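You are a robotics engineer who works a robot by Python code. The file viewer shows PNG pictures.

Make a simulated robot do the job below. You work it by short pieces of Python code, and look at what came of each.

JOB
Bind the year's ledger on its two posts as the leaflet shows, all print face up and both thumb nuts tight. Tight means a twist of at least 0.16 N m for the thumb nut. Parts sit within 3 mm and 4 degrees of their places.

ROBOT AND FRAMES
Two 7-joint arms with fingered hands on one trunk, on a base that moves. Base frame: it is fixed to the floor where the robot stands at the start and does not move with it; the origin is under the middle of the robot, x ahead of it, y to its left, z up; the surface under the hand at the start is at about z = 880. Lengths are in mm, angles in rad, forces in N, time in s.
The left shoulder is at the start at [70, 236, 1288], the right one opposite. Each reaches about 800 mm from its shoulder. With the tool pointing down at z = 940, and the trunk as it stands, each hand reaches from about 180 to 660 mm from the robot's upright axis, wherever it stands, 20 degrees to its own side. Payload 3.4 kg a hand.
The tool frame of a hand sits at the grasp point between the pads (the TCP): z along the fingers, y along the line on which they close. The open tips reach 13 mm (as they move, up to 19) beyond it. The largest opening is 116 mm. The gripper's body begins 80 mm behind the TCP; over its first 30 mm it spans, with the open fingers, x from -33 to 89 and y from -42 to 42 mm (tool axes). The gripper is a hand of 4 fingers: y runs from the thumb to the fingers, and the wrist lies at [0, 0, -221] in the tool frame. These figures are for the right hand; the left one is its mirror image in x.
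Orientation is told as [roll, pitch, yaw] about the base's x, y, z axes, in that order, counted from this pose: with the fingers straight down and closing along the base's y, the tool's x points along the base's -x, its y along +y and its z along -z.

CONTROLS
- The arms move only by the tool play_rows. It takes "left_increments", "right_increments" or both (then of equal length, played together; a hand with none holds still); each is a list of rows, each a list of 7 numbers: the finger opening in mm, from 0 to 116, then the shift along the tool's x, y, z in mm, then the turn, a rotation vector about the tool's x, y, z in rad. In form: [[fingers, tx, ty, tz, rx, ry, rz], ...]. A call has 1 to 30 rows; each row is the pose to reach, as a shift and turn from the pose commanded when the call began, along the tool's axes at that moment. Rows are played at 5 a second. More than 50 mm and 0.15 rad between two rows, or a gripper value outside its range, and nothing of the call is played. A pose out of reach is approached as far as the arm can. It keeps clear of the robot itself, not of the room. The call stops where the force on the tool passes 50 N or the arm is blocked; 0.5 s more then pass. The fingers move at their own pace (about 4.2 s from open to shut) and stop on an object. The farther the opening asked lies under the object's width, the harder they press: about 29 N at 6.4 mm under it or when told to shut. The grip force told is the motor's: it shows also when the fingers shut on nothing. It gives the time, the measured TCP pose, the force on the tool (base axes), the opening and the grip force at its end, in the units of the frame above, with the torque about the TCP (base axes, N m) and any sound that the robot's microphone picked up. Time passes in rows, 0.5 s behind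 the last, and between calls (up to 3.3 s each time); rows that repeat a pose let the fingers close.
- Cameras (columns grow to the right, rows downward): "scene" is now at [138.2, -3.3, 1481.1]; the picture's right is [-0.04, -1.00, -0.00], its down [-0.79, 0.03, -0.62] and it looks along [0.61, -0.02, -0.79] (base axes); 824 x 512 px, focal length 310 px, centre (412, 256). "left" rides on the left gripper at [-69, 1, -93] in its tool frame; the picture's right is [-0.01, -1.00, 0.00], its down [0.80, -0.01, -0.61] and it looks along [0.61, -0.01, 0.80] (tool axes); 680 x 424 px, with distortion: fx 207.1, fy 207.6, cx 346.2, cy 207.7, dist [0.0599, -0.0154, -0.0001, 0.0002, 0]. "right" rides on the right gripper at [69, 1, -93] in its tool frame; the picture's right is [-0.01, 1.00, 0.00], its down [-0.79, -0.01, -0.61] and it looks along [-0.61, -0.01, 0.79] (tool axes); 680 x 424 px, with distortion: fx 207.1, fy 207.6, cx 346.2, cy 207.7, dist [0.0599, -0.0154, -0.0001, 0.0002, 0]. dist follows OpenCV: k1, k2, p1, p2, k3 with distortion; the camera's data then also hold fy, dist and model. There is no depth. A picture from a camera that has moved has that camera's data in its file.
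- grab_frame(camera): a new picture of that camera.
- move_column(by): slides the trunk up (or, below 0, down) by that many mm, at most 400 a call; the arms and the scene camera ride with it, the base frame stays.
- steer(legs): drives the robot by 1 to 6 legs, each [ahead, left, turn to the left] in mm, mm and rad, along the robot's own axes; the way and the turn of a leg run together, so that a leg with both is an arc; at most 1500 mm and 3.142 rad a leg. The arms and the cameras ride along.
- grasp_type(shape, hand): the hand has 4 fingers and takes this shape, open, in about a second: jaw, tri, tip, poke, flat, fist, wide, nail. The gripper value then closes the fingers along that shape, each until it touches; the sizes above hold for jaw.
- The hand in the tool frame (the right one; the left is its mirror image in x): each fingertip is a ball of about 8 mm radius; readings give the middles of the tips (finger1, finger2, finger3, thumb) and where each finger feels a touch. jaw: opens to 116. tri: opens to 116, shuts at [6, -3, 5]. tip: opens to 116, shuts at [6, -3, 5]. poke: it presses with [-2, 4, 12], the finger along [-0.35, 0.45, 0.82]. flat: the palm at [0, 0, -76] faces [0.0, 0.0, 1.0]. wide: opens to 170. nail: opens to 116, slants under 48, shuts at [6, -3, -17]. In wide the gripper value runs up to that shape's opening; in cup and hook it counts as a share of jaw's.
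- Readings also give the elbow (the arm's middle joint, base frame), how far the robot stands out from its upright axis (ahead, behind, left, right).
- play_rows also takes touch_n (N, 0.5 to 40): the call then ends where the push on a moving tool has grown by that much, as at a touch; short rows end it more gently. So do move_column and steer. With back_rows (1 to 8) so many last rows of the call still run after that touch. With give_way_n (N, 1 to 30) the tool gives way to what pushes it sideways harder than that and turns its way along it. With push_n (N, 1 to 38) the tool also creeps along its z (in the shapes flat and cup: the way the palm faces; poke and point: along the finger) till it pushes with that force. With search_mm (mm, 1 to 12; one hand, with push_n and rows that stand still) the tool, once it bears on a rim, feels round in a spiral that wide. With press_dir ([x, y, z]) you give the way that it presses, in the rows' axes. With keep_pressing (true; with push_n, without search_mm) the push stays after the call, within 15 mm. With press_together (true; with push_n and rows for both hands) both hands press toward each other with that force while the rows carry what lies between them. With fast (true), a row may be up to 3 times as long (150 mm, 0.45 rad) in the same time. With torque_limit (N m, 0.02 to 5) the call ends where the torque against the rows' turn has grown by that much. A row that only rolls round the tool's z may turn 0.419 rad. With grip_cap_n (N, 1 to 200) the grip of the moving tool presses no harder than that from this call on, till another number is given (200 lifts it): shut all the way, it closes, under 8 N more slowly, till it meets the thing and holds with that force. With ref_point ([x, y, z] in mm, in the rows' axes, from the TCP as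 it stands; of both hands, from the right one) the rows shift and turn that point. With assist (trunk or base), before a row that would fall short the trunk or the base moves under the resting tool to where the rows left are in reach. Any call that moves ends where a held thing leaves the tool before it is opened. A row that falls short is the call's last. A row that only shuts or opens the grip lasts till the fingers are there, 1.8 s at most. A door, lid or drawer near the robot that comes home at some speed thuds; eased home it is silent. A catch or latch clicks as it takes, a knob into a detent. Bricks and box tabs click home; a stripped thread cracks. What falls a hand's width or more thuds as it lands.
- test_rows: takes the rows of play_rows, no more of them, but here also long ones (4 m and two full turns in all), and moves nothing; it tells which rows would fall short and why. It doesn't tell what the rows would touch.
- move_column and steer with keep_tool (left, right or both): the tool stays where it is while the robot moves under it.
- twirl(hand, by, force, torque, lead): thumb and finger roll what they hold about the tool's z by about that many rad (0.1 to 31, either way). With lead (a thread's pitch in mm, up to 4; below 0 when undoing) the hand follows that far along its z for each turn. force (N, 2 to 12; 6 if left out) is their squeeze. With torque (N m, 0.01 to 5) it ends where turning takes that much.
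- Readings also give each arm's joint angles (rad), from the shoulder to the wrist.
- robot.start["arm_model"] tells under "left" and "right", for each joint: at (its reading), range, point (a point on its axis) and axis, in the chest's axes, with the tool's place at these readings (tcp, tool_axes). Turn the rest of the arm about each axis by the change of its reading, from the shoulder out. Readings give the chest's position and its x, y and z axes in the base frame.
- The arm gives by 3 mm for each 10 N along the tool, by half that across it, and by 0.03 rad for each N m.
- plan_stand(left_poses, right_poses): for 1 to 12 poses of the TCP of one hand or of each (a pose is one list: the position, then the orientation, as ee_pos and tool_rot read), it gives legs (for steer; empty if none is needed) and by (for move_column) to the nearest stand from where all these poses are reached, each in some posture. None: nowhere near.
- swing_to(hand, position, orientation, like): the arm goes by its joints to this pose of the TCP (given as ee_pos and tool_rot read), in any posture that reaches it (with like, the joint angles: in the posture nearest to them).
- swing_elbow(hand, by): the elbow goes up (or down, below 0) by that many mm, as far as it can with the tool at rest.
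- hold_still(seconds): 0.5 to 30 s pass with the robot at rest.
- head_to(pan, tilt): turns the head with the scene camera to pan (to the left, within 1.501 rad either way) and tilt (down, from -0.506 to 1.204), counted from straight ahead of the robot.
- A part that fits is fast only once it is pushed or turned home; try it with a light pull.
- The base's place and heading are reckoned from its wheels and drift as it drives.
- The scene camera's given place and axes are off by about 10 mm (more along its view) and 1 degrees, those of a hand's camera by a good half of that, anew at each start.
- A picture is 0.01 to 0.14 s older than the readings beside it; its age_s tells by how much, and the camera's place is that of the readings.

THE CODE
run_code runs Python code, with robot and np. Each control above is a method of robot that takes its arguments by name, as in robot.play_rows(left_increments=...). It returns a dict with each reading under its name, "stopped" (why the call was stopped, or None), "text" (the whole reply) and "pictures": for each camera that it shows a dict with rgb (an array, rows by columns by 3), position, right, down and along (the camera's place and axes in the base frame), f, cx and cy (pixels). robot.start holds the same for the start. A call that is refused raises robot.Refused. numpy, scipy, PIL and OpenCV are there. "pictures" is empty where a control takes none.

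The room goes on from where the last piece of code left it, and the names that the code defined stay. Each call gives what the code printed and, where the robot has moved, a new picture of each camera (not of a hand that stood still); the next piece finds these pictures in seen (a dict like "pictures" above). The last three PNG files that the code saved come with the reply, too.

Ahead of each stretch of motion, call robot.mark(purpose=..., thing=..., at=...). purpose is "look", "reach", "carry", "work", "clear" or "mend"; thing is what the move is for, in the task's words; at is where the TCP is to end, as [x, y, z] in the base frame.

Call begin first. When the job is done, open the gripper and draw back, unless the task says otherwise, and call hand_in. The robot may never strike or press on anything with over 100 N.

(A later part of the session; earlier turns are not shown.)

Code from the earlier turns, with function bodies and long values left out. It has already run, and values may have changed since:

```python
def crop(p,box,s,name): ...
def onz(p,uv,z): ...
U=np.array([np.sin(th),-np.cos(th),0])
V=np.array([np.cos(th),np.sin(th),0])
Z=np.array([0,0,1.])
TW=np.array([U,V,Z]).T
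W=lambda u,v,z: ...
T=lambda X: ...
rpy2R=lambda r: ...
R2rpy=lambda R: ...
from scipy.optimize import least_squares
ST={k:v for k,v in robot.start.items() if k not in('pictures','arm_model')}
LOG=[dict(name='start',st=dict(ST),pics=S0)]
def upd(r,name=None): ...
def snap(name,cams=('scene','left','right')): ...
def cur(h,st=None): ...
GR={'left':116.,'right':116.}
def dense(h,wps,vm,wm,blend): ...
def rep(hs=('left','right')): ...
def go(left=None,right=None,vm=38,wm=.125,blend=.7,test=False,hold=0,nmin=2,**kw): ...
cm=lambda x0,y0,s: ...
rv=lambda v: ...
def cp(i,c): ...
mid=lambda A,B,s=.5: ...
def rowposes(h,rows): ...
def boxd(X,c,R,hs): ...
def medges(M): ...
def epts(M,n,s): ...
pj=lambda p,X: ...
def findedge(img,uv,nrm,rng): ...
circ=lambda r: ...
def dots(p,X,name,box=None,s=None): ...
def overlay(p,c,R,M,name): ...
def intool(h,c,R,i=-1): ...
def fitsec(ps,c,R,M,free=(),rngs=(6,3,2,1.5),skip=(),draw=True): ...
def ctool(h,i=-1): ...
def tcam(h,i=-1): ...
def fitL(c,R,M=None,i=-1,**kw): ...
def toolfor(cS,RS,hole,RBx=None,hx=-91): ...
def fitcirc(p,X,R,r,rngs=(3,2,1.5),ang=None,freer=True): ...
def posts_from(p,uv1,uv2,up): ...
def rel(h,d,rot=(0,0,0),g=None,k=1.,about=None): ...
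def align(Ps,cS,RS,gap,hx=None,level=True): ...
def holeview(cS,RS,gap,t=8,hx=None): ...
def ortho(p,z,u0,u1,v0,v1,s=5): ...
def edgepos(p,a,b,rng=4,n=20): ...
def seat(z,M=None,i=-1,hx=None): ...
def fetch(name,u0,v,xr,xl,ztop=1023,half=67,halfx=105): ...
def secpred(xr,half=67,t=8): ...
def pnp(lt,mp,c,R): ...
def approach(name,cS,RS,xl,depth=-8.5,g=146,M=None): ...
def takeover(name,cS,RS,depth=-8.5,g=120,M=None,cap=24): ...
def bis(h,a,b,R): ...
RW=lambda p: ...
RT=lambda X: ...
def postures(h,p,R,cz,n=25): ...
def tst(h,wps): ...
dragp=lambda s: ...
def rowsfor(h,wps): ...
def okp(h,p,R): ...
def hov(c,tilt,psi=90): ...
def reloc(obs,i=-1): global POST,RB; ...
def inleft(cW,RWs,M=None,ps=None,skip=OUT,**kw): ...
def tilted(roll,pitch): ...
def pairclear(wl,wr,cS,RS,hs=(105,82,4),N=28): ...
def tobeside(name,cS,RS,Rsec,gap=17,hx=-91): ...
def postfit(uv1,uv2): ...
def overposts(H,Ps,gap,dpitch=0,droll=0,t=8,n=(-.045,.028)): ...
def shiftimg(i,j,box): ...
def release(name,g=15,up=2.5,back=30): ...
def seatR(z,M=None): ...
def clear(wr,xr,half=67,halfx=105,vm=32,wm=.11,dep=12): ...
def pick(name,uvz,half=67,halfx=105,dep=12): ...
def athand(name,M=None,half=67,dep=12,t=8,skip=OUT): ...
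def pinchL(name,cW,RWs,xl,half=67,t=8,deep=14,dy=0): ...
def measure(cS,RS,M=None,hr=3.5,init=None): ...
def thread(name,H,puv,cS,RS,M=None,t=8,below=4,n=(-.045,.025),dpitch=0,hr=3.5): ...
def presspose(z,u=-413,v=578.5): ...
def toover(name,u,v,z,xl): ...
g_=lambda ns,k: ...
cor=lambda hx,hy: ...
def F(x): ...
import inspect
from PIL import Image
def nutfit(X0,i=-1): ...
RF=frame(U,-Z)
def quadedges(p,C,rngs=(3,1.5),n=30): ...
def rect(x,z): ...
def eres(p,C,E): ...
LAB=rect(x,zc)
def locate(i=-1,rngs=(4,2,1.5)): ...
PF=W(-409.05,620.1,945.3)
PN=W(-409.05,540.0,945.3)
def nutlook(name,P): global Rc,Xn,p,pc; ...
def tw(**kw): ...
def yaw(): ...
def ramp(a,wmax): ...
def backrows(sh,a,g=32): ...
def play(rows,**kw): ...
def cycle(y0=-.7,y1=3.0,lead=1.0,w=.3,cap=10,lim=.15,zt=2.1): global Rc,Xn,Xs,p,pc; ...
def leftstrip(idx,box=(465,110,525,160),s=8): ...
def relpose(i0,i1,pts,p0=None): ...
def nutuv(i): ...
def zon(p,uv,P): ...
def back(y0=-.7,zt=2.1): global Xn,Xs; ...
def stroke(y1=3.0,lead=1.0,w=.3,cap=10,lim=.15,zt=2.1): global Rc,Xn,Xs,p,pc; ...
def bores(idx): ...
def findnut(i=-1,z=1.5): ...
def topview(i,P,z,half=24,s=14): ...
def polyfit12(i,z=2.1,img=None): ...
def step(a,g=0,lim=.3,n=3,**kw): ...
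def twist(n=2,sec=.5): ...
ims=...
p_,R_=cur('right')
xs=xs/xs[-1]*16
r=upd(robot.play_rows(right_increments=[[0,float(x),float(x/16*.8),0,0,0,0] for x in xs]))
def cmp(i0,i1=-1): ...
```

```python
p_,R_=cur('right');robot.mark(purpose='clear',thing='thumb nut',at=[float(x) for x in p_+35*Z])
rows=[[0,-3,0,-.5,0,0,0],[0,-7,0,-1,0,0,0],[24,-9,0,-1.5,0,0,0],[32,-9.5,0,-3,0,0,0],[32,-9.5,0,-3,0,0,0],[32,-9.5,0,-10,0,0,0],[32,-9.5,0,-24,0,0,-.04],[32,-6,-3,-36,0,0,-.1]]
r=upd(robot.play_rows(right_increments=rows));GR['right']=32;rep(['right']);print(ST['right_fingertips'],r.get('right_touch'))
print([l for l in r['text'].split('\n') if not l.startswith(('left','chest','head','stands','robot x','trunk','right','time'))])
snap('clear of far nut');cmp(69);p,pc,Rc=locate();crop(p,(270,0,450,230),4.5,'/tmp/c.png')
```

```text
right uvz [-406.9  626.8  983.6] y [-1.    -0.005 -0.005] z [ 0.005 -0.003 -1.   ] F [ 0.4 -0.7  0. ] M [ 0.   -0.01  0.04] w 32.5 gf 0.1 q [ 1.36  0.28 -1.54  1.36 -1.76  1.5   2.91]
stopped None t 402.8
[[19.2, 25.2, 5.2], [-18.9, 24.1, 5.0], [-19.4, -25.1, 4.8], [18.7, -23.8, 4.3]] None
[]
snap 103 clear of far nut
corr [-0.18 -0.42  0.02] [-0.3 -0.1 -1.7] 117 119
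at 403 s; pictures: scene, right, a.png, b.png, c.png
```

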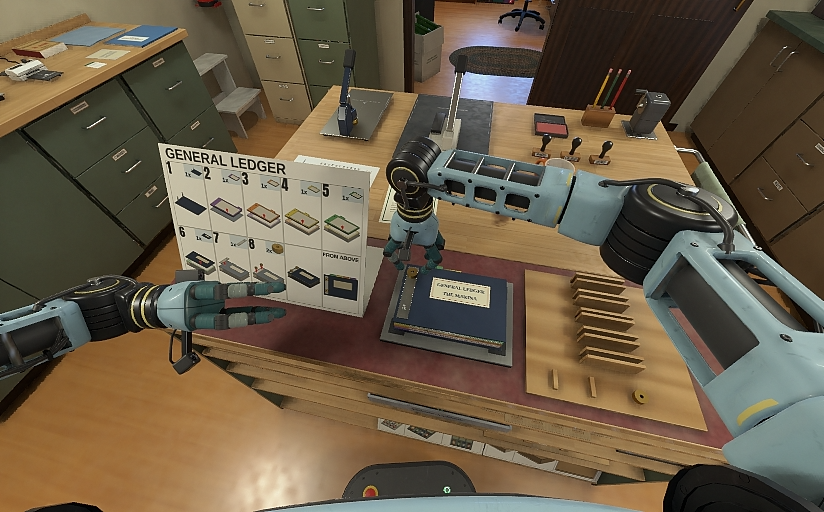

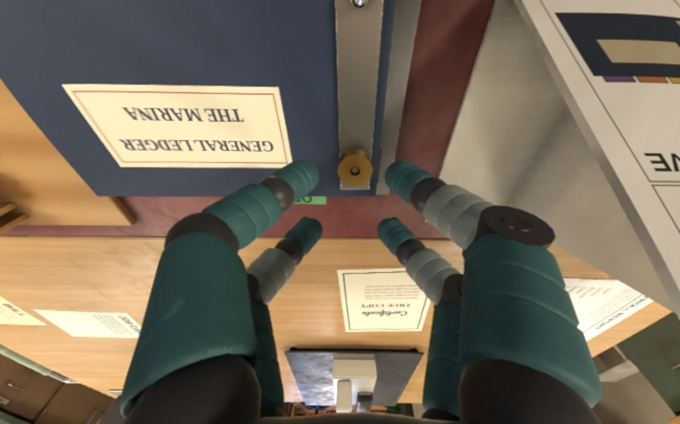

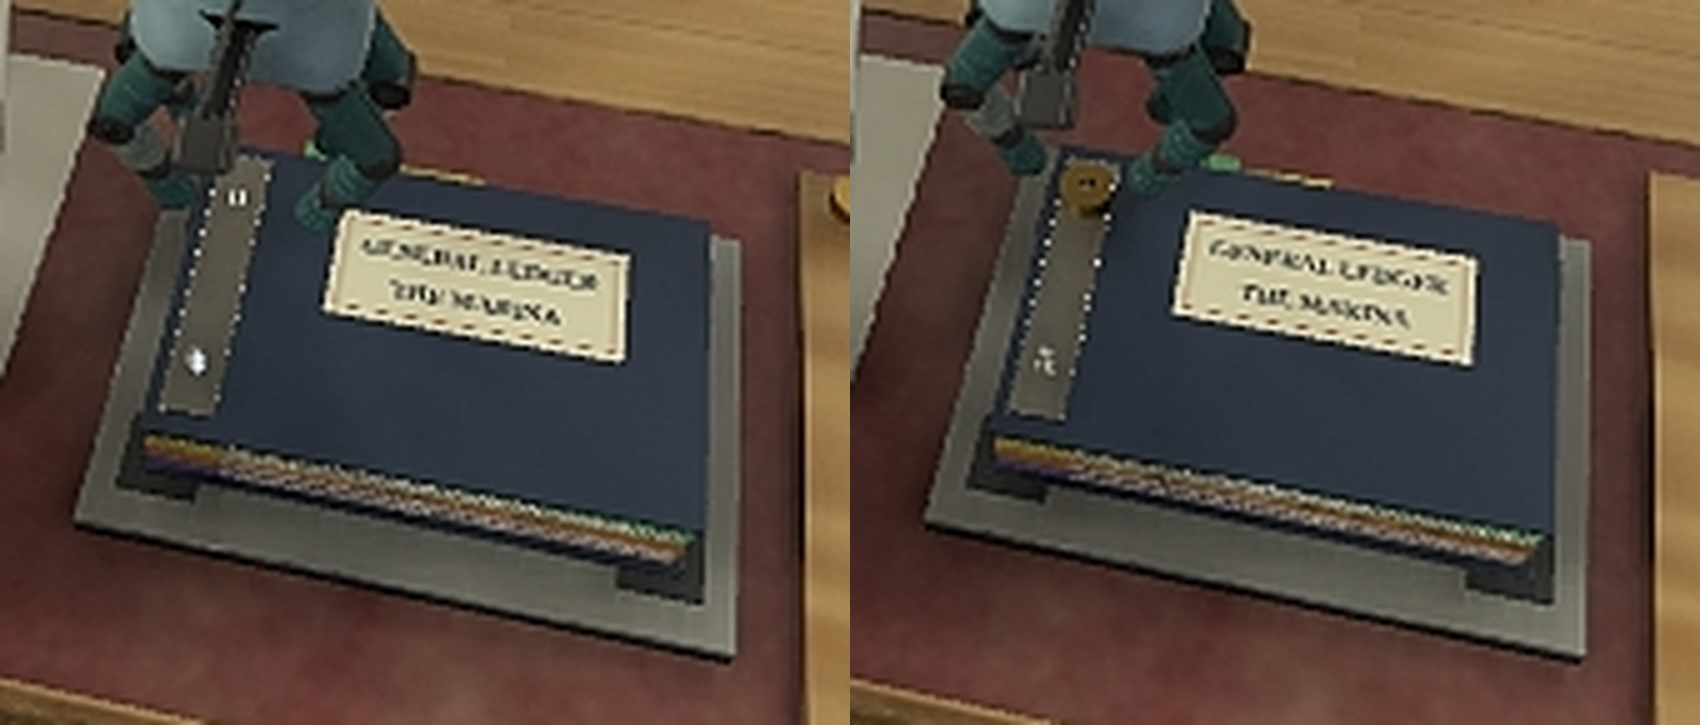

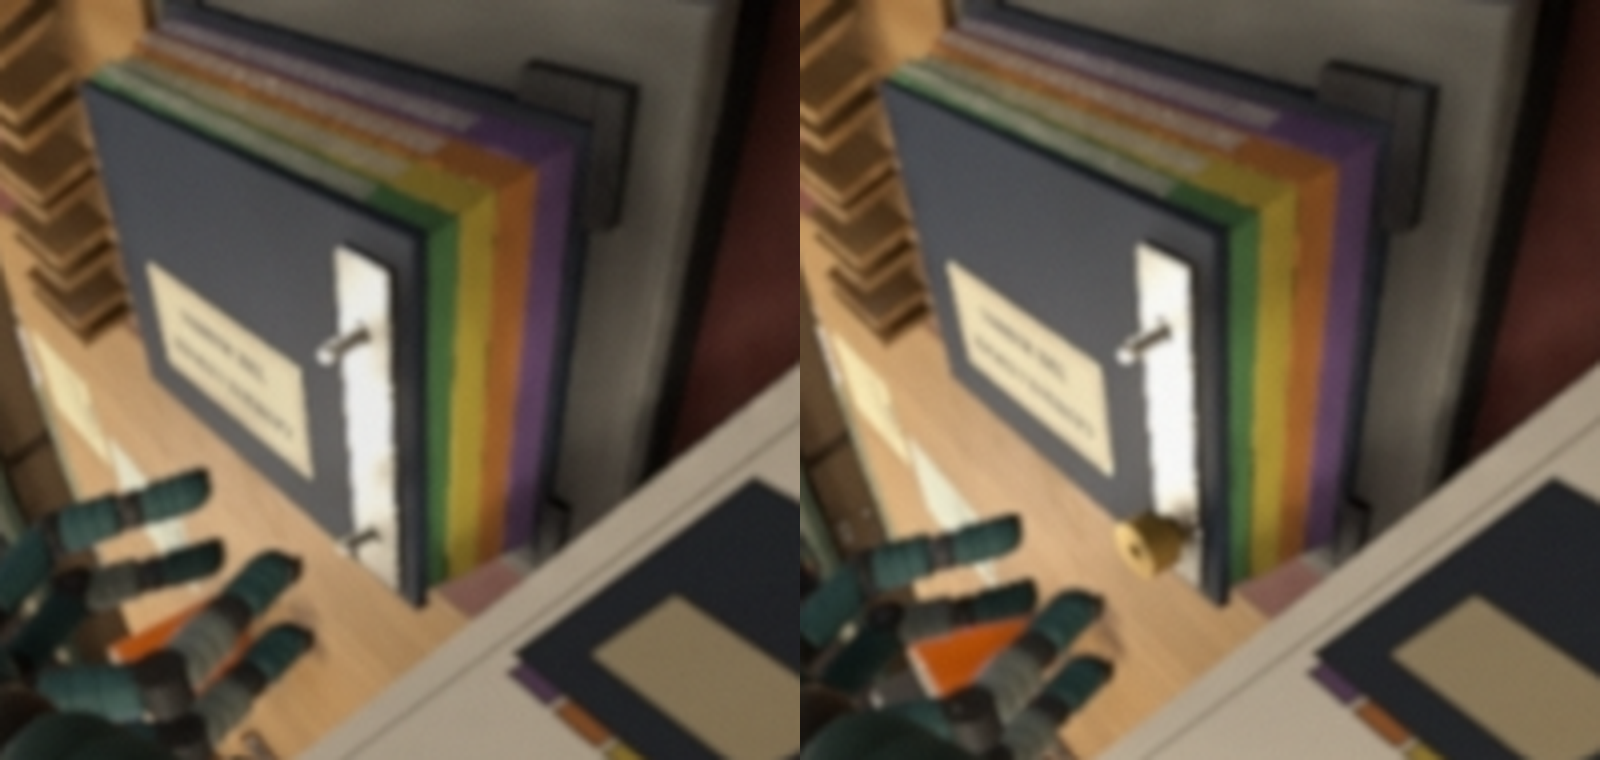

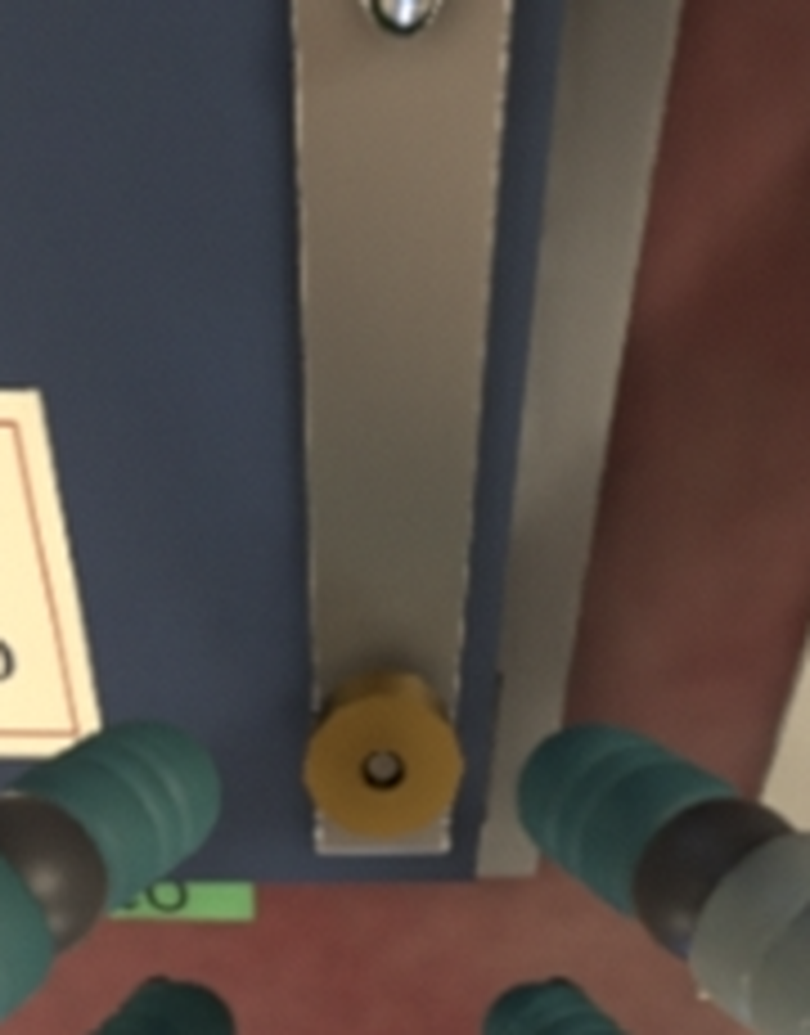

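```python
def roomphase(p,C,excl=None):
    I=p['rgb'].astype(float);C=fitcirc(p,C,TW,11.4,rngs=(2.5,1.5,1))[0]
    a=np.linspace(0,2*np.pi,240,endpoint=False);D=lambda a:np.sin(a)[:,None]*U+np.cos(a)[:,None]*V
    uv=pj(p,C+11.4*D(a));t=pj(p,C+11.4*D(a+.01))-uv;nr=np.c_[-t[:,1],t[:,0]]/np.linalg.norm(t,axis=1)[:,None];q,ok=findedge(I*2,uv,nr,1.5)
    Pq=np.array([T(onz(p,u,C[2])-C) for u in q[ok]]);r=np.hypot(Pq[:,0],Pq[:,1]);b=np.arctan2(Pq[:,0],Pq[:,1])
    A=np.c_[np.ones_like(b),np.cos(b),np.sin(b),np.cos(2*b),np.sin(2*b),np.cos(12*b),np.sin(12*b)]
    s=least_squares(lambda x:A@x-r,[11.4,0,0,0,0,0,0],loss='cauchy',f_scale=.1).x
    return T(C).round(2),round(np.degrees(np.arctan2(s[6],s[5])/12)%30,1),round(np.hypot(s[5],s[6]),2)
print(roomphase(p,W(-409,620.3,946.7)))
print(ST['right_shape'])
N1=W(32.1,475.8,900.8);pN=N1-RF@np.array([19,0,1.6]);print(T(pN))
Ry=lambda a:rv(-Z*a)@RF
wp=[(W(-270,590,1000),Ry(2.1),32),(W(-100,520,985),Ry(1.0),32),(W(15,462,958),Ry(.15),32),(pN+28*Z,RF,32,.7)]
go(right=wp,wm=.135,test=True);print(tst('right',[w[:3] for w in wp]+[(pN,RF,32)]))
```

```text
(array([-408.87,  620.91,  946.7 ]), np.float64(23.7), np.float64(0.15))
tip
[ 32.1 456.8 902.4]
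27 rows; every row is in reach
right fingertips at the last pose, as now bent (base frame): [[447.0, -175.0, 925.0], [410.0, -164.0, 925.0], [422.0, -117.0, 925.0], [459.0, -127.0, 926.0]]
every row is in reach
at 403 s; pictures: scene
```

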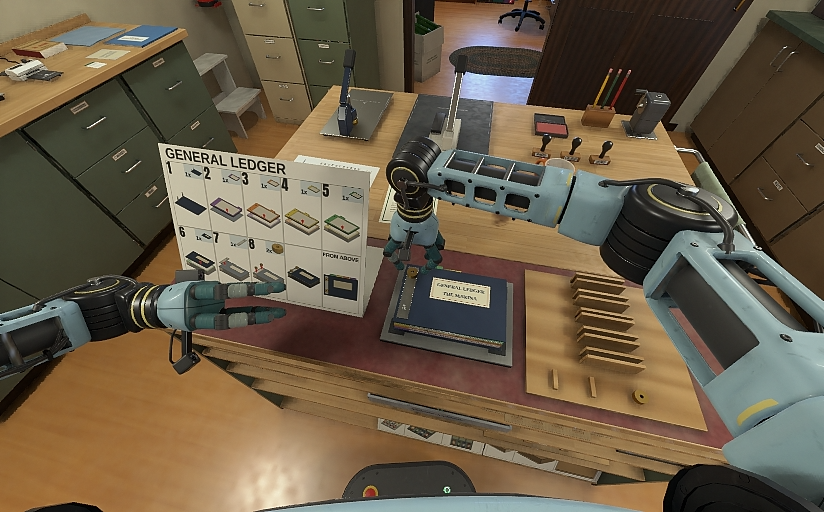

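```python
robot.mark(purpose='reach',thing='thumb nut',at=[float(x) for x in pN])
go(right=wp,wm=.135)
snap('over nut1');rr=cp(-1,'right');pc,Rc=ctool('right')
f=fitcirc(rr,N1,TW,3.2,rngs=(3.5,2,1.2));g=fitcirc(rr,f[0],TW,11.4,rngs=(2,1.2,1));print(T(f[0]),f[1:],T(g[0]),g[1:])
Ns=rr['position']+(g[0]-rr['position'])*11.4/g[1];print(T(Ns),Rc.T@(Ns-pc))
dots(rr,np.concatenate([g[0]+circ(11.4),f[0]+circ(3.2)]),'/tmp/a.png',box=(280,90,425,220),s=6)
```

```text
right uvz [ 32.9 458.9 929.4] y [ 1.    -0.002 -0.002] z [-0.002  0.002 -1.   ] F [-0.3 -1.3 -0.7] M [-0.    0.01  0.01] w 32.5 gf 0.1 q [ 1.2   2.01 -1.85  2.36 -1.92  1.03 -0.88]
stopped None t 409.2
snap 104 over nut1
[ 32.713 477.173 900.8  ] (np.float64(3.1342087611356186), 49) [ 32.686 477.112 900.8  ] (np.float64(11.164835473649404), 39)
[ 32.717 476.079 898.385] [19.125 -0.159 30.274]
at 409 s; pictures: scene, right, a.png
```

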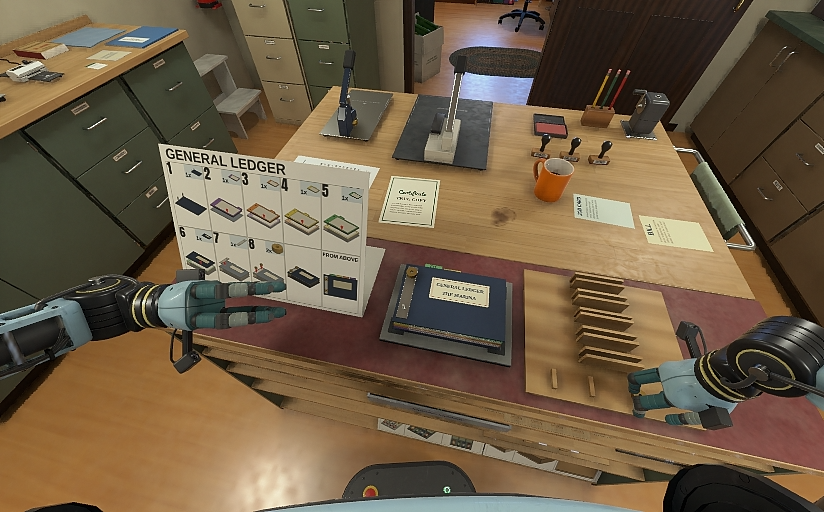

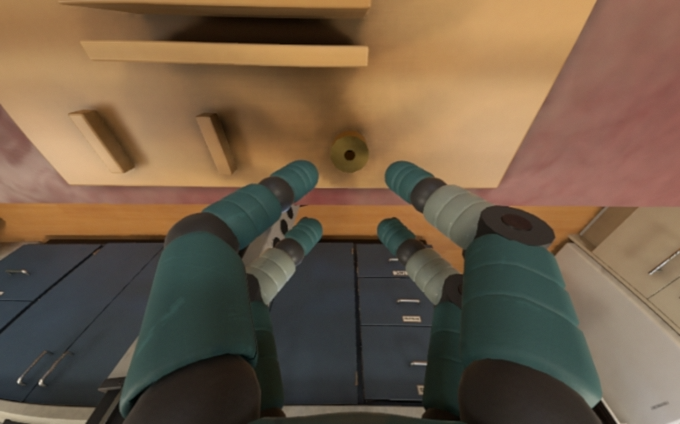

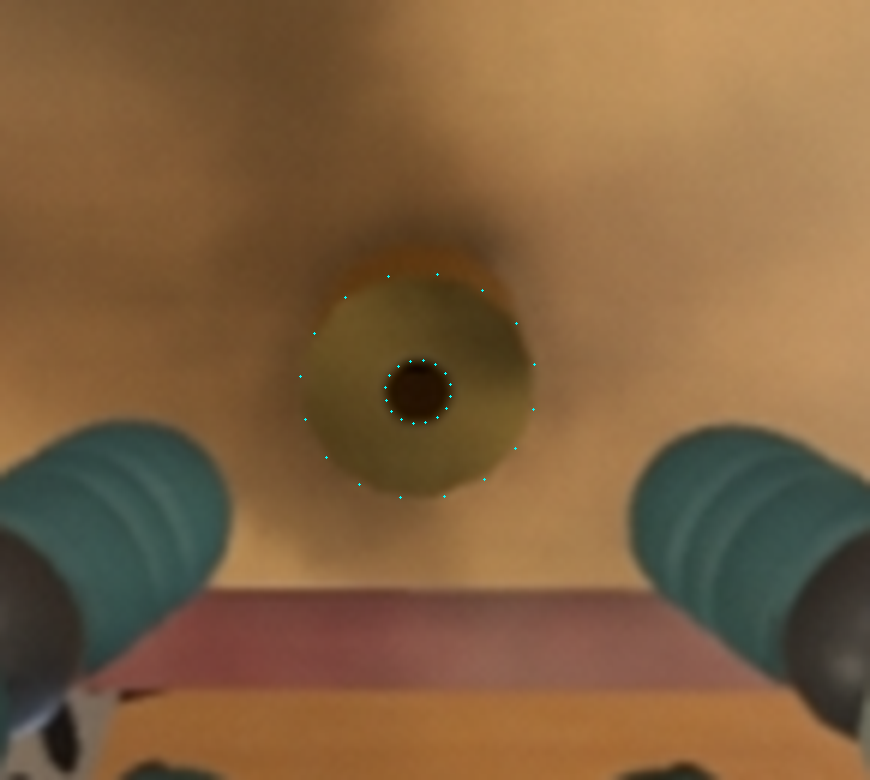

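```python
go(right=[rel('right',(-.15,.5,-27),g=32,k=.3)])
snap('nut1 between',('right',));Xn,Xs=findnut(z=2.)
assert abs(Xs[0]-19)<2.5 and abs(Xs[1])<2.5 and abs(Xs[2]-2)<2.5
sh=[float(.8*(Xs[0]-19)),float(.8*Xs[1]),float(.7*(Xs[2]-2.))]
play([[14,*sh,0,0,0]]*3,grip_cap_n=10)
snap('nut1 gripped');Xn,Xs=findnut(z=2.)
crop(cp(-1,'right'),(280,120,425,240),6,'/tmp/b.png')
```

```text
right uvz [ 33.2 457.4 901.9] y [ 1.    -0.002 -0.002] z [-0.002  0.    -1.   ] F [ 0.8 -0.2 -0.3] M [-0.01 -0.03 -0.02] w 32.5 gf 0.1 q [ 1.17  1.93 -1.91  2.31 -1.99  0.96 -0.83]
stopped None t 410.5
snap 105 nut1 between
nut [19.94  0.12  2.  ] 3.18 49 rim [19.93  0.14  2.  ] 11.37 43 by size [19.82  0.15  2.2 ]
right uvz [ 32.9 458.  903.5] y [ 1.    -0.002 -0.002] z [-0.002  0.    -1.   ] F [ 1.  -0.9  0. ] M [-0.01 -0.01 -0.02] w 17.8 gf 10.1 q [ 1.17  1.93 -1.91  2.3  -1.99  0.96 -0.83]
stopped None t 411.8
yaw 0.002 axis [ 33.  477.  903.5] twist at nut -0.0 touch [[18.2, 10.0, 4.5], None, None, [18.6, -11.2, 4.5]]
snap 106 nut1 gripped
nut [18.77  0.12  2.  ] 3.21 49 rim [18.75  0.16  2.  ] 11.36 27 by size [18.56  0.16  2.33]
at 412 s; pictures: scene, right, b.png
```

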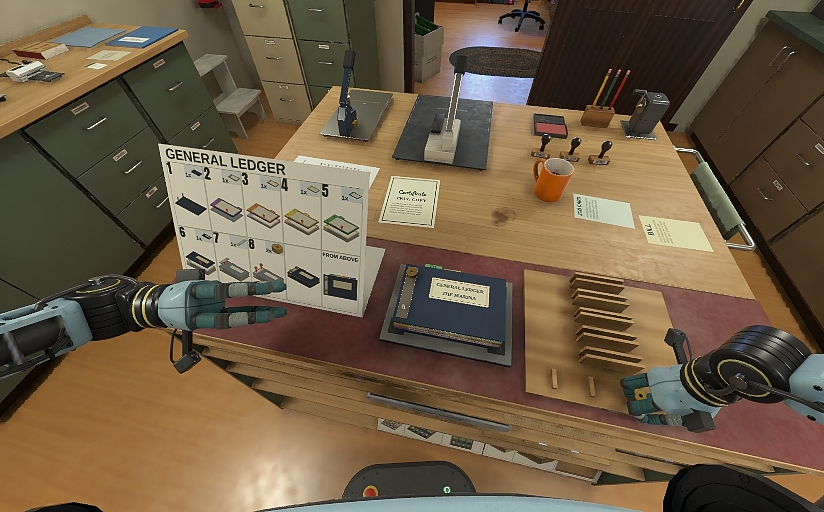

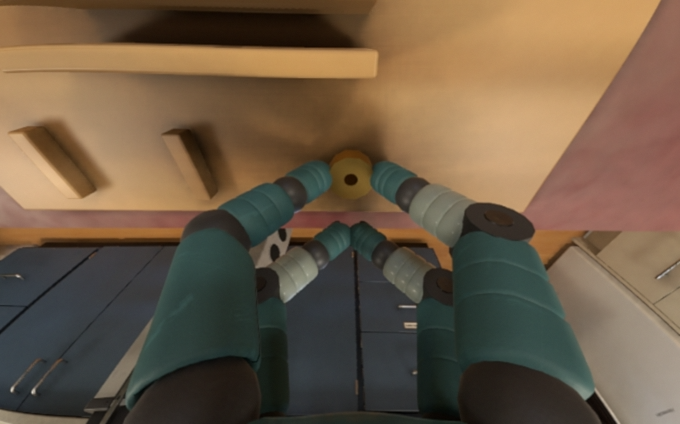

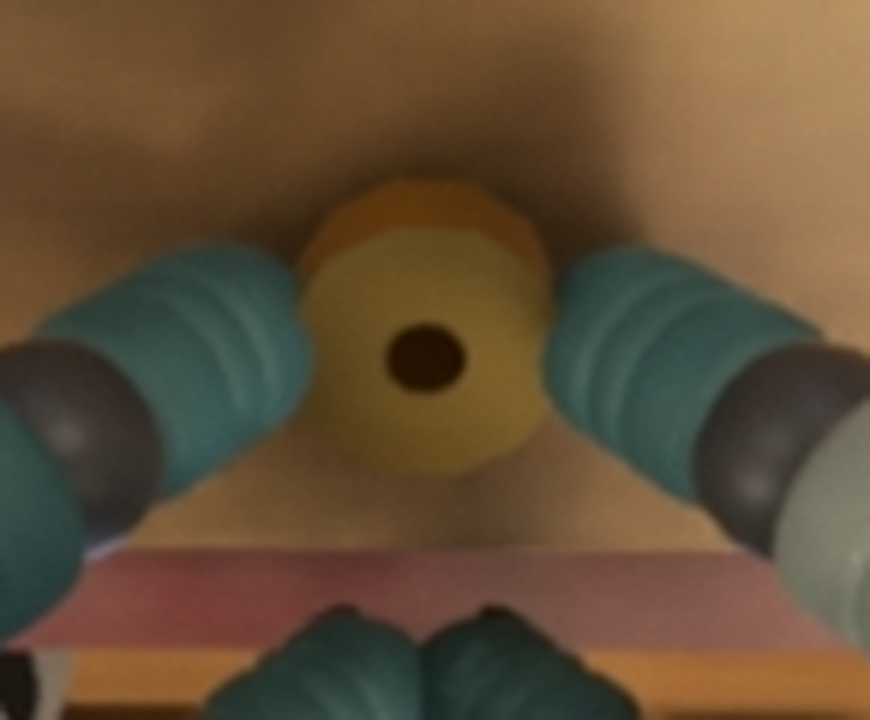

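```python
NT=np.array([18.7,.15,14.2]);Y0=-2.6;R0=Ry(Y0)
ph=PN+22*Z-R0@(NT+[6,0,0]);print(T(ph))
wp=[rel('right',(-3,0,35),k=.5),(W(-60,465,962),Ry(-.45),None),(W(-220,510,988),Ry(-1.4),None),(W(-360,552,992),Ry(-2.35),None),(ph,R0,None,.8)]
go(right=wp,wm=.135,test=True)
print(tst('right',[(w[0],w[1],14) for w in wp]+[(PN-Ry(a)@NT,Ry(a),14) for a in(-2.6,-1.5,0,1.5,3.0)]))
```

```text
[-396.189  561.088  981.5  ]
Traceback (most recent call last):
  File "code140", line 4, in <module>
    go(right=wp,wm=.135,test=True)
    ~~^^^^^^^^^^^^^^^^^^^^^^^^^^^^
  File "code8", line 47, in go
    print(N,'rows;',robot.test_rows(**args)['text']);return
                    ~~~~~~~~~~~~~~~^^^^^^^^
Refused: the rows must be a list of 1 to 30 entries
at 412 s; pictures: none, as the robot has not moved
```

```python
w0=rel('right',(-3,0,35))
wp=[(w0[0],Ry(-.15),None,.7),(W(-60,465,962),Ry(-.6),None),(W(-220,510,988),Ry(-1.45),None),(W(-360,552,992),Ry(-2.3),None),(ph,R0,None)]
go(right=wp,wm=.14,test=True)
print(tst('right',[(w[0],w[1],14) for w in wp]+[(PN-Ry(a)@NT,Ry(a),14) for a in(-2.6,-1.5,0,1.5,3.0)]))
A,G=dense('right',wp,38,.14,.7);print(len(A)/20)
```

```text
30 rows; right hand would fall short: row 13, 14, 15, 16, 17, 18, 19, 20, 21, 22, 23, 24, 25, 26, 27, 28, 29, 30 (row 13: joint 4 at its end (1 is at the shoulder); short by 23.0 mm and 0.105 rad; no clear posture reaches the last pose from here; it does with the base -100.0 mm ahead and 0.0 to the left; with assist the robot looks for a place from which the rows are in reach)
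right fingertips at the last pose, as now bent (base frame): [[283.0, 291.0, 976.0], [321.0, 281.0, 979.0], [321.0, 269.0, 979.0], [283.0, 258.0, 976.0]]
right hand would fall short: row 2, 3, 4, 5, 6, 7, 8, 9, 10 (row 2: joint 4 at its end (1 is at the shoulder); short by 58.0 mm and 0.279 rad; the last pose is in reach with the trunk moved by 100.0 mm; with assist the robot looks for a place from which the rows are in reach)
27.3
at 412 s; pictures: scene
```

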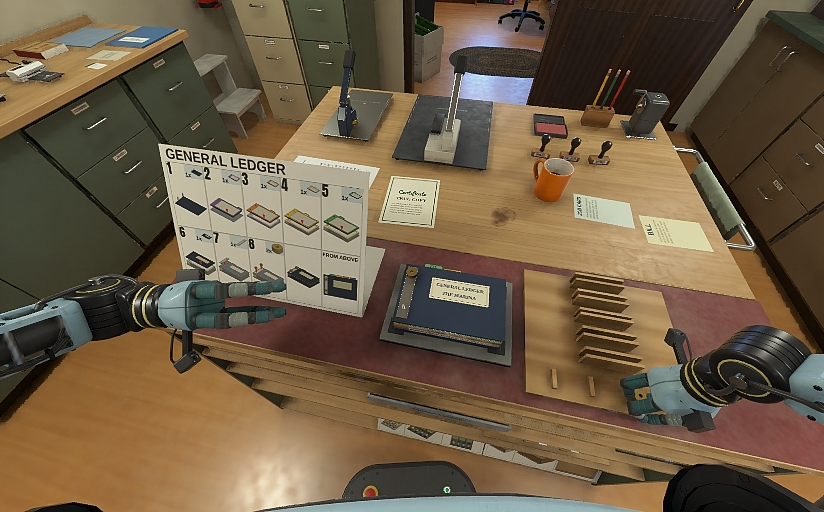

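```python
wp=[(w0[0],Ry(-.15),None,.7),(W(5,490,968),Ry(-.4),None),(W(-100,545,980),Ry(-.95),None),(W(-250,575,992),Ry(-1.75),None),(W(-365,565,992),Ry(-2.35),None),(ph,R0,None)]
go(right=wp,wm=.142,test=True)
print(tst('right',[(w[0],w[1],14) for w in wp]+[(PN-Ry(a)@NT,Ry(a),14) for a in(-2.6,-1.5,0,1.5,3.0)]))
```

```text
30 rows; right hand would fall short: row 14, 15, 16, 17, 18, 19, 20, 21, 22, 23, 24, 25, 26, 27, 28, 29, 30 (row 14: joint 4 at its end (1 is at the shoulder); short by 26.0 mm and 0.122 rad; no clear posture reaches the last pose from here; it does with the base -100.0 mm ahead and 0.0 to the left; with assist the robot looks for a place from which the rows are in reach)
right fingertips at the last pose, as now bent (base frame): [[283.0, 291.0, 976.0], [321.0, 281.0, 979.0], [321.0, 269.0, 979.0], [283.0, 258.0, 976.0]]
right hand would fall short: row 3, 4, 5, 6, 7, 8, 9, 10, 11 (row 3: joint 4 at its end (1 is at the shoulder); short by 110.0 mm and 0.506 rad; the last pose is in reach with the trunk moved by 100.0 mm; with assist the robot looks for a place from which the rows are in reach)
at 412 s; pictures: scene
```

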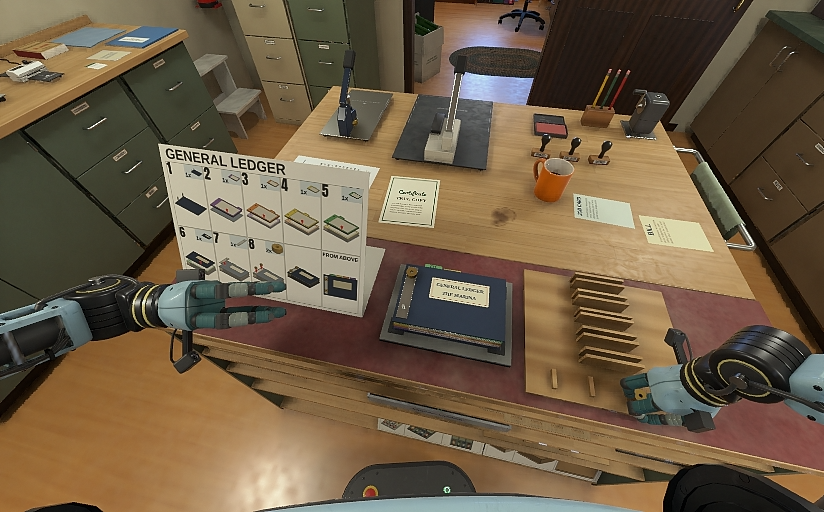

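```python
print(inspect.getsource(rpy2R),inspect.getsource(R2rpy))
RN=Ry(Y0);R0=np.diag([-1.,1,-1]);rep()
import types
used={}
for n,f in list(globals().items()):
    if isinstance(f,types.FunctionType) and f.__code__.co_filename.startswith('code'):
        def names(c):
            s=set(c.co_names)
            for k in c.co_consts:
                if isinstance(k,types.CodeType): s|=names(k)
            return s
        for g_ in names(f.__code__):
            if g_ in globals() and not callable(globals()[g_]) and not isinstance(globals()[g_],types.ModuleType): used.setdefault(g_,[]).append(n)
for k,v in used.items(): print(k,v[:6])
w0=rel('right',(-3,0,35))
wp=[(w0[0],Ry(-.15),None,.7),(W(-50,480,962),Ry(-.6),None),(W(-220,530,988),Ry(-1.45),None),(W(-360,556,992),Ry(-2.3),None),(ph,RN,None)]
go(right=wp,wm=.135,test=True)
print(tst('right',[(w[0],w[1],14) for w in wp]+[(PN-Ry(a)@NT,Ry(a),14) for a in(-2.6,-1.5,0,1.5,3.0)]))
```

```text
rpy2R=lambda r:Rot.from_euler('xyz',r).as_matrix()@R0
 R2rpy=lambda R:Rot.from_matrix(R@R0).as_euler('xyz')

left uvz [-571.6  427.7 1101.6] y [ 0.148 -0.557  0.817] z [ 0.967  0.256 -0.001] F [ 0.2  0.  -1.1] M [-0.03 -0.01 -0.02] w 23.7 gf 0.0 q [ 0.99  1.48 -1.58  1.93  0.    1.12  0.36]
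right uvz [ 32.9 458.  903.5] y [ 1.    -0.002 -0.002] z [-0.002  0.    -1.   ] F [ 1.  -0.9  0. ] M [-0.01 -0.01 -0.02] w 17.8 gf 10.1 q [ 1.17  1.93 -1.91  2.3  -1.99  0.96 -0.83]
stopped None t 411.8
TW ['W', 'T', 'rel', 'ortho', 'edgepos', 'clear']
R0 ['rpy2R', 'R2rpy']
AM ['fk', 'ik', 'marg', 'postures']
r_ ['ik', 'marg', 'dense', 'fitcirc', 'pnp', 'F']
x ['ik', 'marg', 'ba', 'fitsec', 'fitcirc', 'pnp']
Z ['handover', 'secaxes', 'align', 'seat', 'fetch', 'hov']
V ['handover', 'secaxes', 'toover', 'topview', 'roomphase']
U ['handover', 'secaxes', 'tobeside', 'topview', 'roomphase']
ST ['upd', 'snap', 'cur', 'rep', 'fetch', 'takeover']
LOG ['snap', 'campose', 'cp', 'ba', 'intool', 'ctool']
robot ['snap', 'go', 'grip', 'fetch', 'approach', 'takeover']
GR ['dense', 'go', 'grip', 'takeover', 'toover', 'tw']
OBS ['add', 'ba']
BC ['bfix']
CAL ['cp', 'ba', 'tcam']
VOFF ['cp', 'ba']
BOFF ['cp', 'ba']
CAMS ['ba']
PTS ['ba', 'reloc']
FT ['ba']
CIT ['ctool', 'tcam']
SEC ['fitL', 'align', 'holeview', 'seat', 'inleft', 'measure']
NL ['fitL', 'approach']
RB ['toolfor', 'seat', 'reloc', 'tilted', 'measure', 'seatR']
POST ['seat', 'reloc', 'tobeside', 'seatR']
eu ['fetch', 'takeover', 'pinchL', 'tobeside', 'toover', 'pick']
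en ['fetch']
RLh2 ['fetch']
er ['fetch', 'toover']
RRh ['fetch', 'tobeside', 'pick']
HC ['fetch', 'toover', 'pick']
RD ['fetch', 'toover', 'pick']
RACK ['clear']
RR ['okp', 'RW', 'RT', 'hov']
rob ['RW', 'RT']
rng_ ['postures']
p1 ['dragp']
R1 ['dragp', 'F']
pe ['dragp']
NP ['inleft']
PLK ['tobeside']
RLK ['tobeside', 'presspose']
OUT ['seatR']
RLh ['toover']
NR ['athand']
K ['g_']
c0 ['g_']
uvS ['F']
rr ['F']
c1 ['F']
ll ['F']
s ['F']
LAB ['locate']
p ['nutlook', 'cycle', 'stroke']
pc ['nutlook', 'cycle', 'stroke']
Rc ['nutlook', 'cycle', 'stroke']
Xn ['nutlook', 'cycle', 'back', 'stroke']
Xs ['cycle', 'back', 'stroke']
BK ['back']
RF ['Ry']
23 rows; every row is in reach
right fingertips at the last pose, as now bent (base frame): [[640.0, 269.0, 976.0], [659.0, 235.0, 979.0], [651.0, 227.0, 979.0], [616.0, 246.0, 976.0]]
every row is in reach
at 412 s; pictures: scene
```

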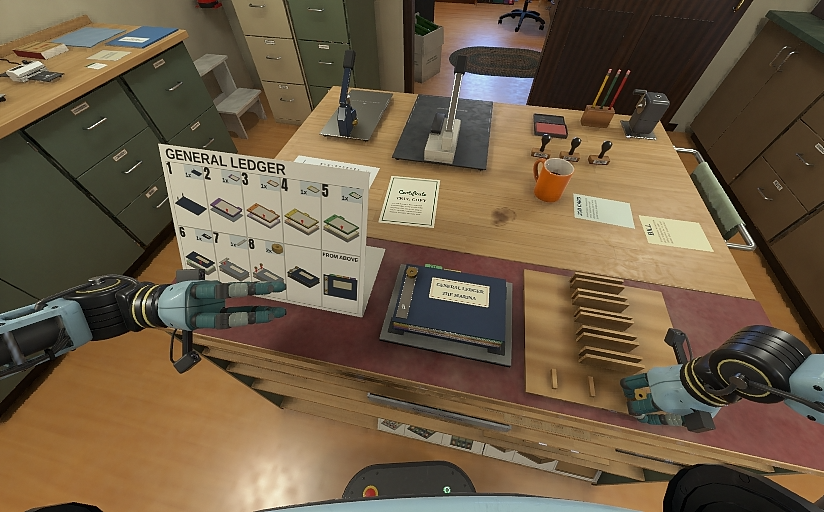

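```python
def yaw():
    x=T(cur('right')[1][:,0]);a=np.arctan2(x[0],x[1]);q=ST['right_joint angles'][6]+.2;return a+2*np.pi*np.round((q-a)/(2*np.pi))
robot.mark(purpose='carry',thing='thumb nut',at=[float(x) for x in PN-6*Z-RN@NT])
go(right=wp,wm=.135)
snap('nut1 over post');tc=tcam('right');pc,Rc=ctool('right');print(T(pc),yaw(),T(Rc[:,2]))
Xn,Xs=findnut(z=2.2)
dots(tc,np.concatenate([Xn+circ(11.4),Xn+circ(3.1),(PF+1.4*Z+circ(3.2)-pc)@Rc,(PN+circ(2.1)-pc)@Rc]),'/tmp/a.png',box=(280,80,425,270),s=6)
crop(cp(-1,'left'),(420,30,550,160),7,'/tmp/b.png')
```

```text
right uvz [-396.9  561.   980.9] y [-0.857  0.515 -0.005] z [ 0.005 -0.001 -1.   ] F [-0.   0.5 -0.4] M [0.01 0.   0.01] w 17.4 gf 9.5 q [ 1.39  0.37 -1.63  1.67 -1.75  1.47 -2.6 ]
stopped None t 417.5
snap 107 nut1 over post
[-397.637  560.253  979.443] -2.6009200658769767 [ 0.005 -0.004 -1.   ]
nut [18.78  0.3   2.2 ] 3.22 49 rim [18.75  0.31  2.2 ] 11.34 36 by size [18.47  0.32  2.69]
at 418 s; pictures: scene, right, a.png, b.png
```

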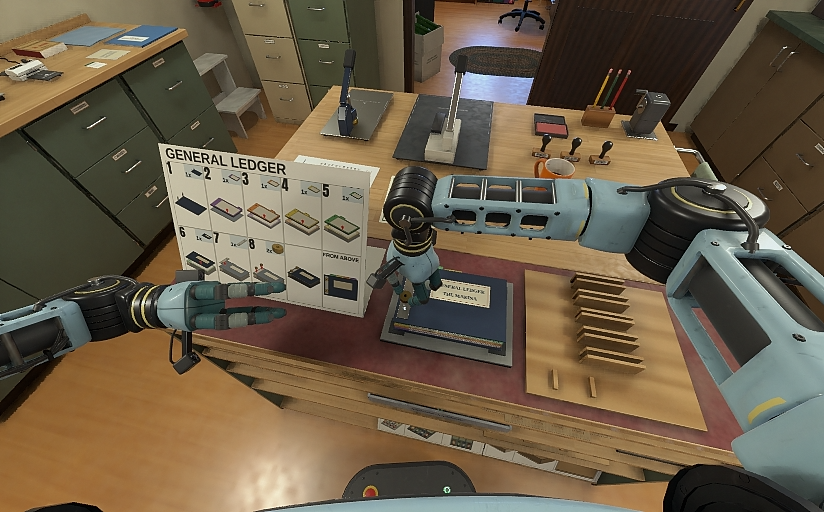

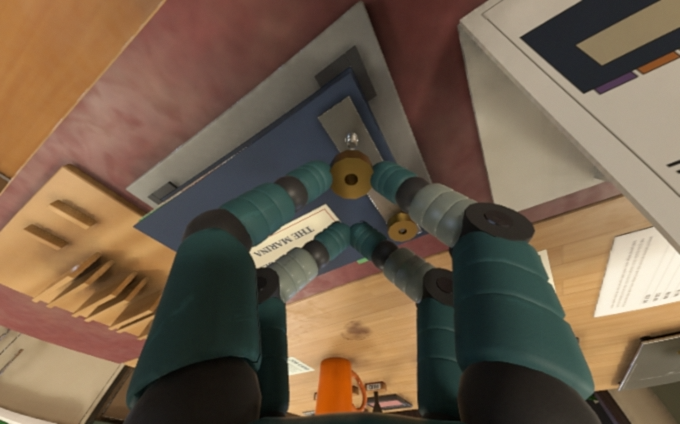

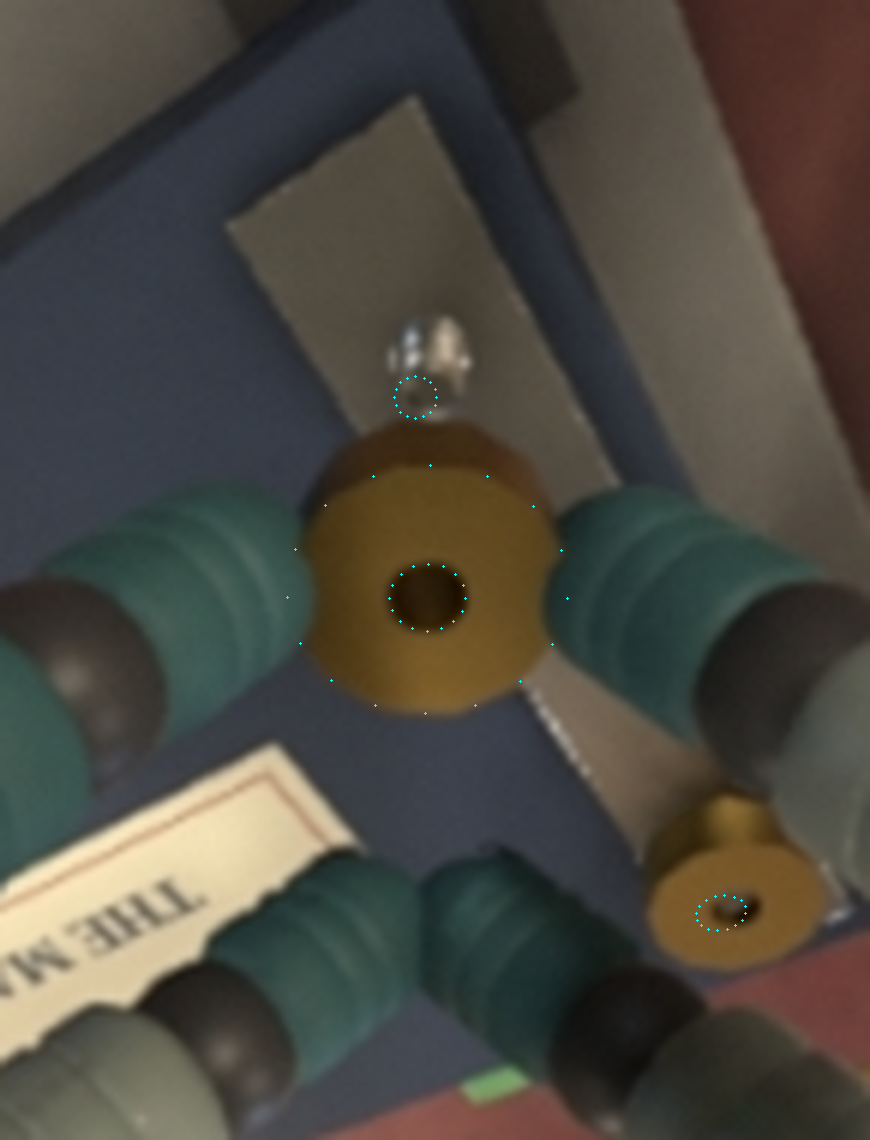

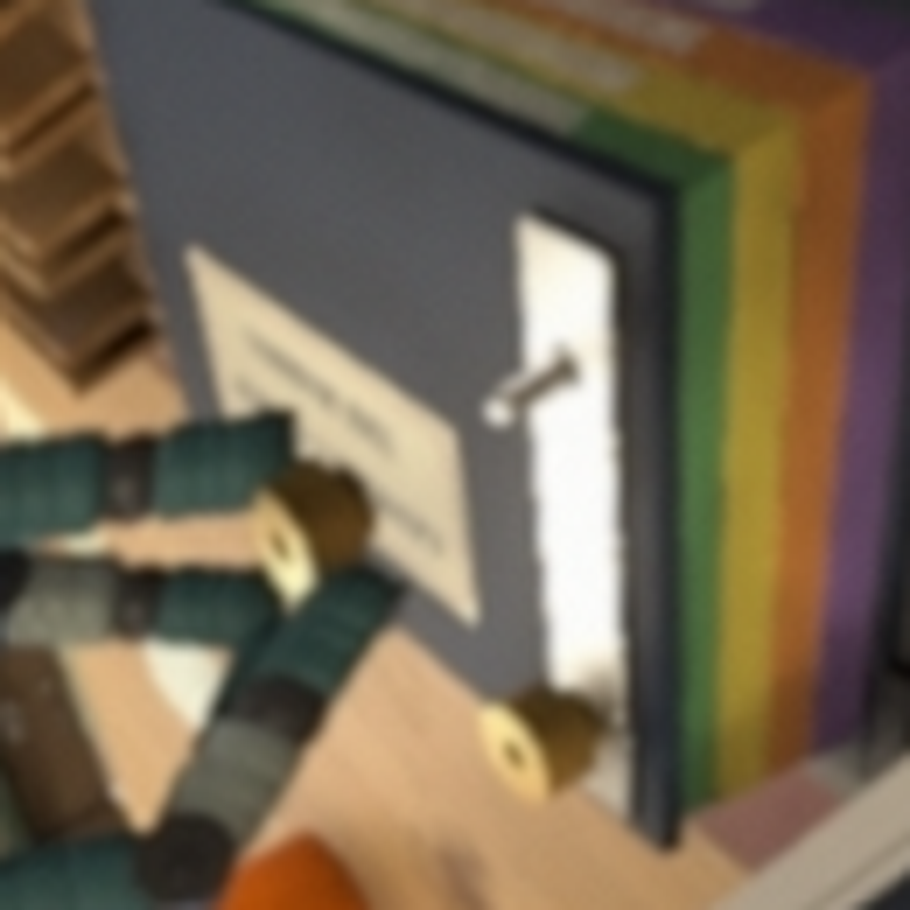

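```python
def locpts(obs,i=-1):
    p=cp(i,'right');pc,Rc=ctool('right',i);X=np.array([o[0] for o in obs]);uv=np.array([o[1] for o in obs])
    def mv(x):
        Q=rv(x[3:]);q=dict(p);q.update(position=pc+x[:3]+Q@(p['position']-pc),right=Q@p['right'],down=Q@p['down'],along=Q@p['along']);return q
    s=least_squares(lambda x:np.r_[(pj(mv(x),X)-uv).ravel(),x[3:]*[150,150,60],x[:3]*.1],np.zeros(6),x_scale=[1,1,1,.01,.01,.01]);x=s.x
    print('corr',T(x[:3]).round(2),T(x[3:]*1000).round(1),s.fun[:-6].round(1));return mv(x),pc+x[:3],rv(x[3:])@Rc
c_=cm(280,80,6)
p,pc,Rc=locpts([(PN,c_(431,397)),(PN-10.6*Z,c_(431,352)),(PF+1.4*Z,c_(735,909)),(LAB[0],c_(275,743))])
BCN=[onz(p,c_(413,95),934.7),onz(p,c_(226,225),934.7)];FN=onz(p,c_(735,909),946.7);LC=onz(p,c_(275,743),931.7);print([T(b).round(1) for b in BCN])
NT=np.array([18.65,.3,14.4]);d=T(PN+2.5*Z-(pc+Rc@NT));print(d)
assert np.abs(d[:2]).max()<10 and -24<d[2]<-14
go(right=[rel('right',d*[1,1,.5],rot=(.002,.004,0),k=.3),rel('right',d,rot=(.002,.004,0),k=.2)],blend=.2)
snap('nut1 on axis');Xn,Xs=findnut(z=2.3)
crop(cp(-1,'right'),(280,90,440,290),6,'/tmp/a.png');crop(cp(-1,'left'),(440,40,550,150),7,'/tmp/b.png')
```

```text
corr [ 1.5  -0.76  1.01] [ 0.3 -1.6 -1.8] [ 0.3 -0.8  0.   0.5 -0.2 -0.3 -0.2  0.7]
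[array([-419.6,  518.1,  934.7]), array([-397.8,  518.4,  934.7])]
[ -3.148  -3.611 -18.247]
right uvz [-399.8  557.7  962.4] y [-0.857  0.515  0.006] z [-0.004  0.005 -1.   ] F [-0.1 -0.4  0.1] M [ 0.02 -0.   -0.02] w 17.4 gf 10.2 q [ 1.36  0.36 -1.65  1.66 -1.79  1.43 -2.59]
stopped None t 418.9
snap 108 nut1 on axis
nut [18.68  0.24  2.3 ] 3.26 49 rim [18.68  0.27  2.3 ] 11.39 37 by size [18.65  0.28  2.35]
at 419 s; pictures: scene, right, a.png, b.png
```

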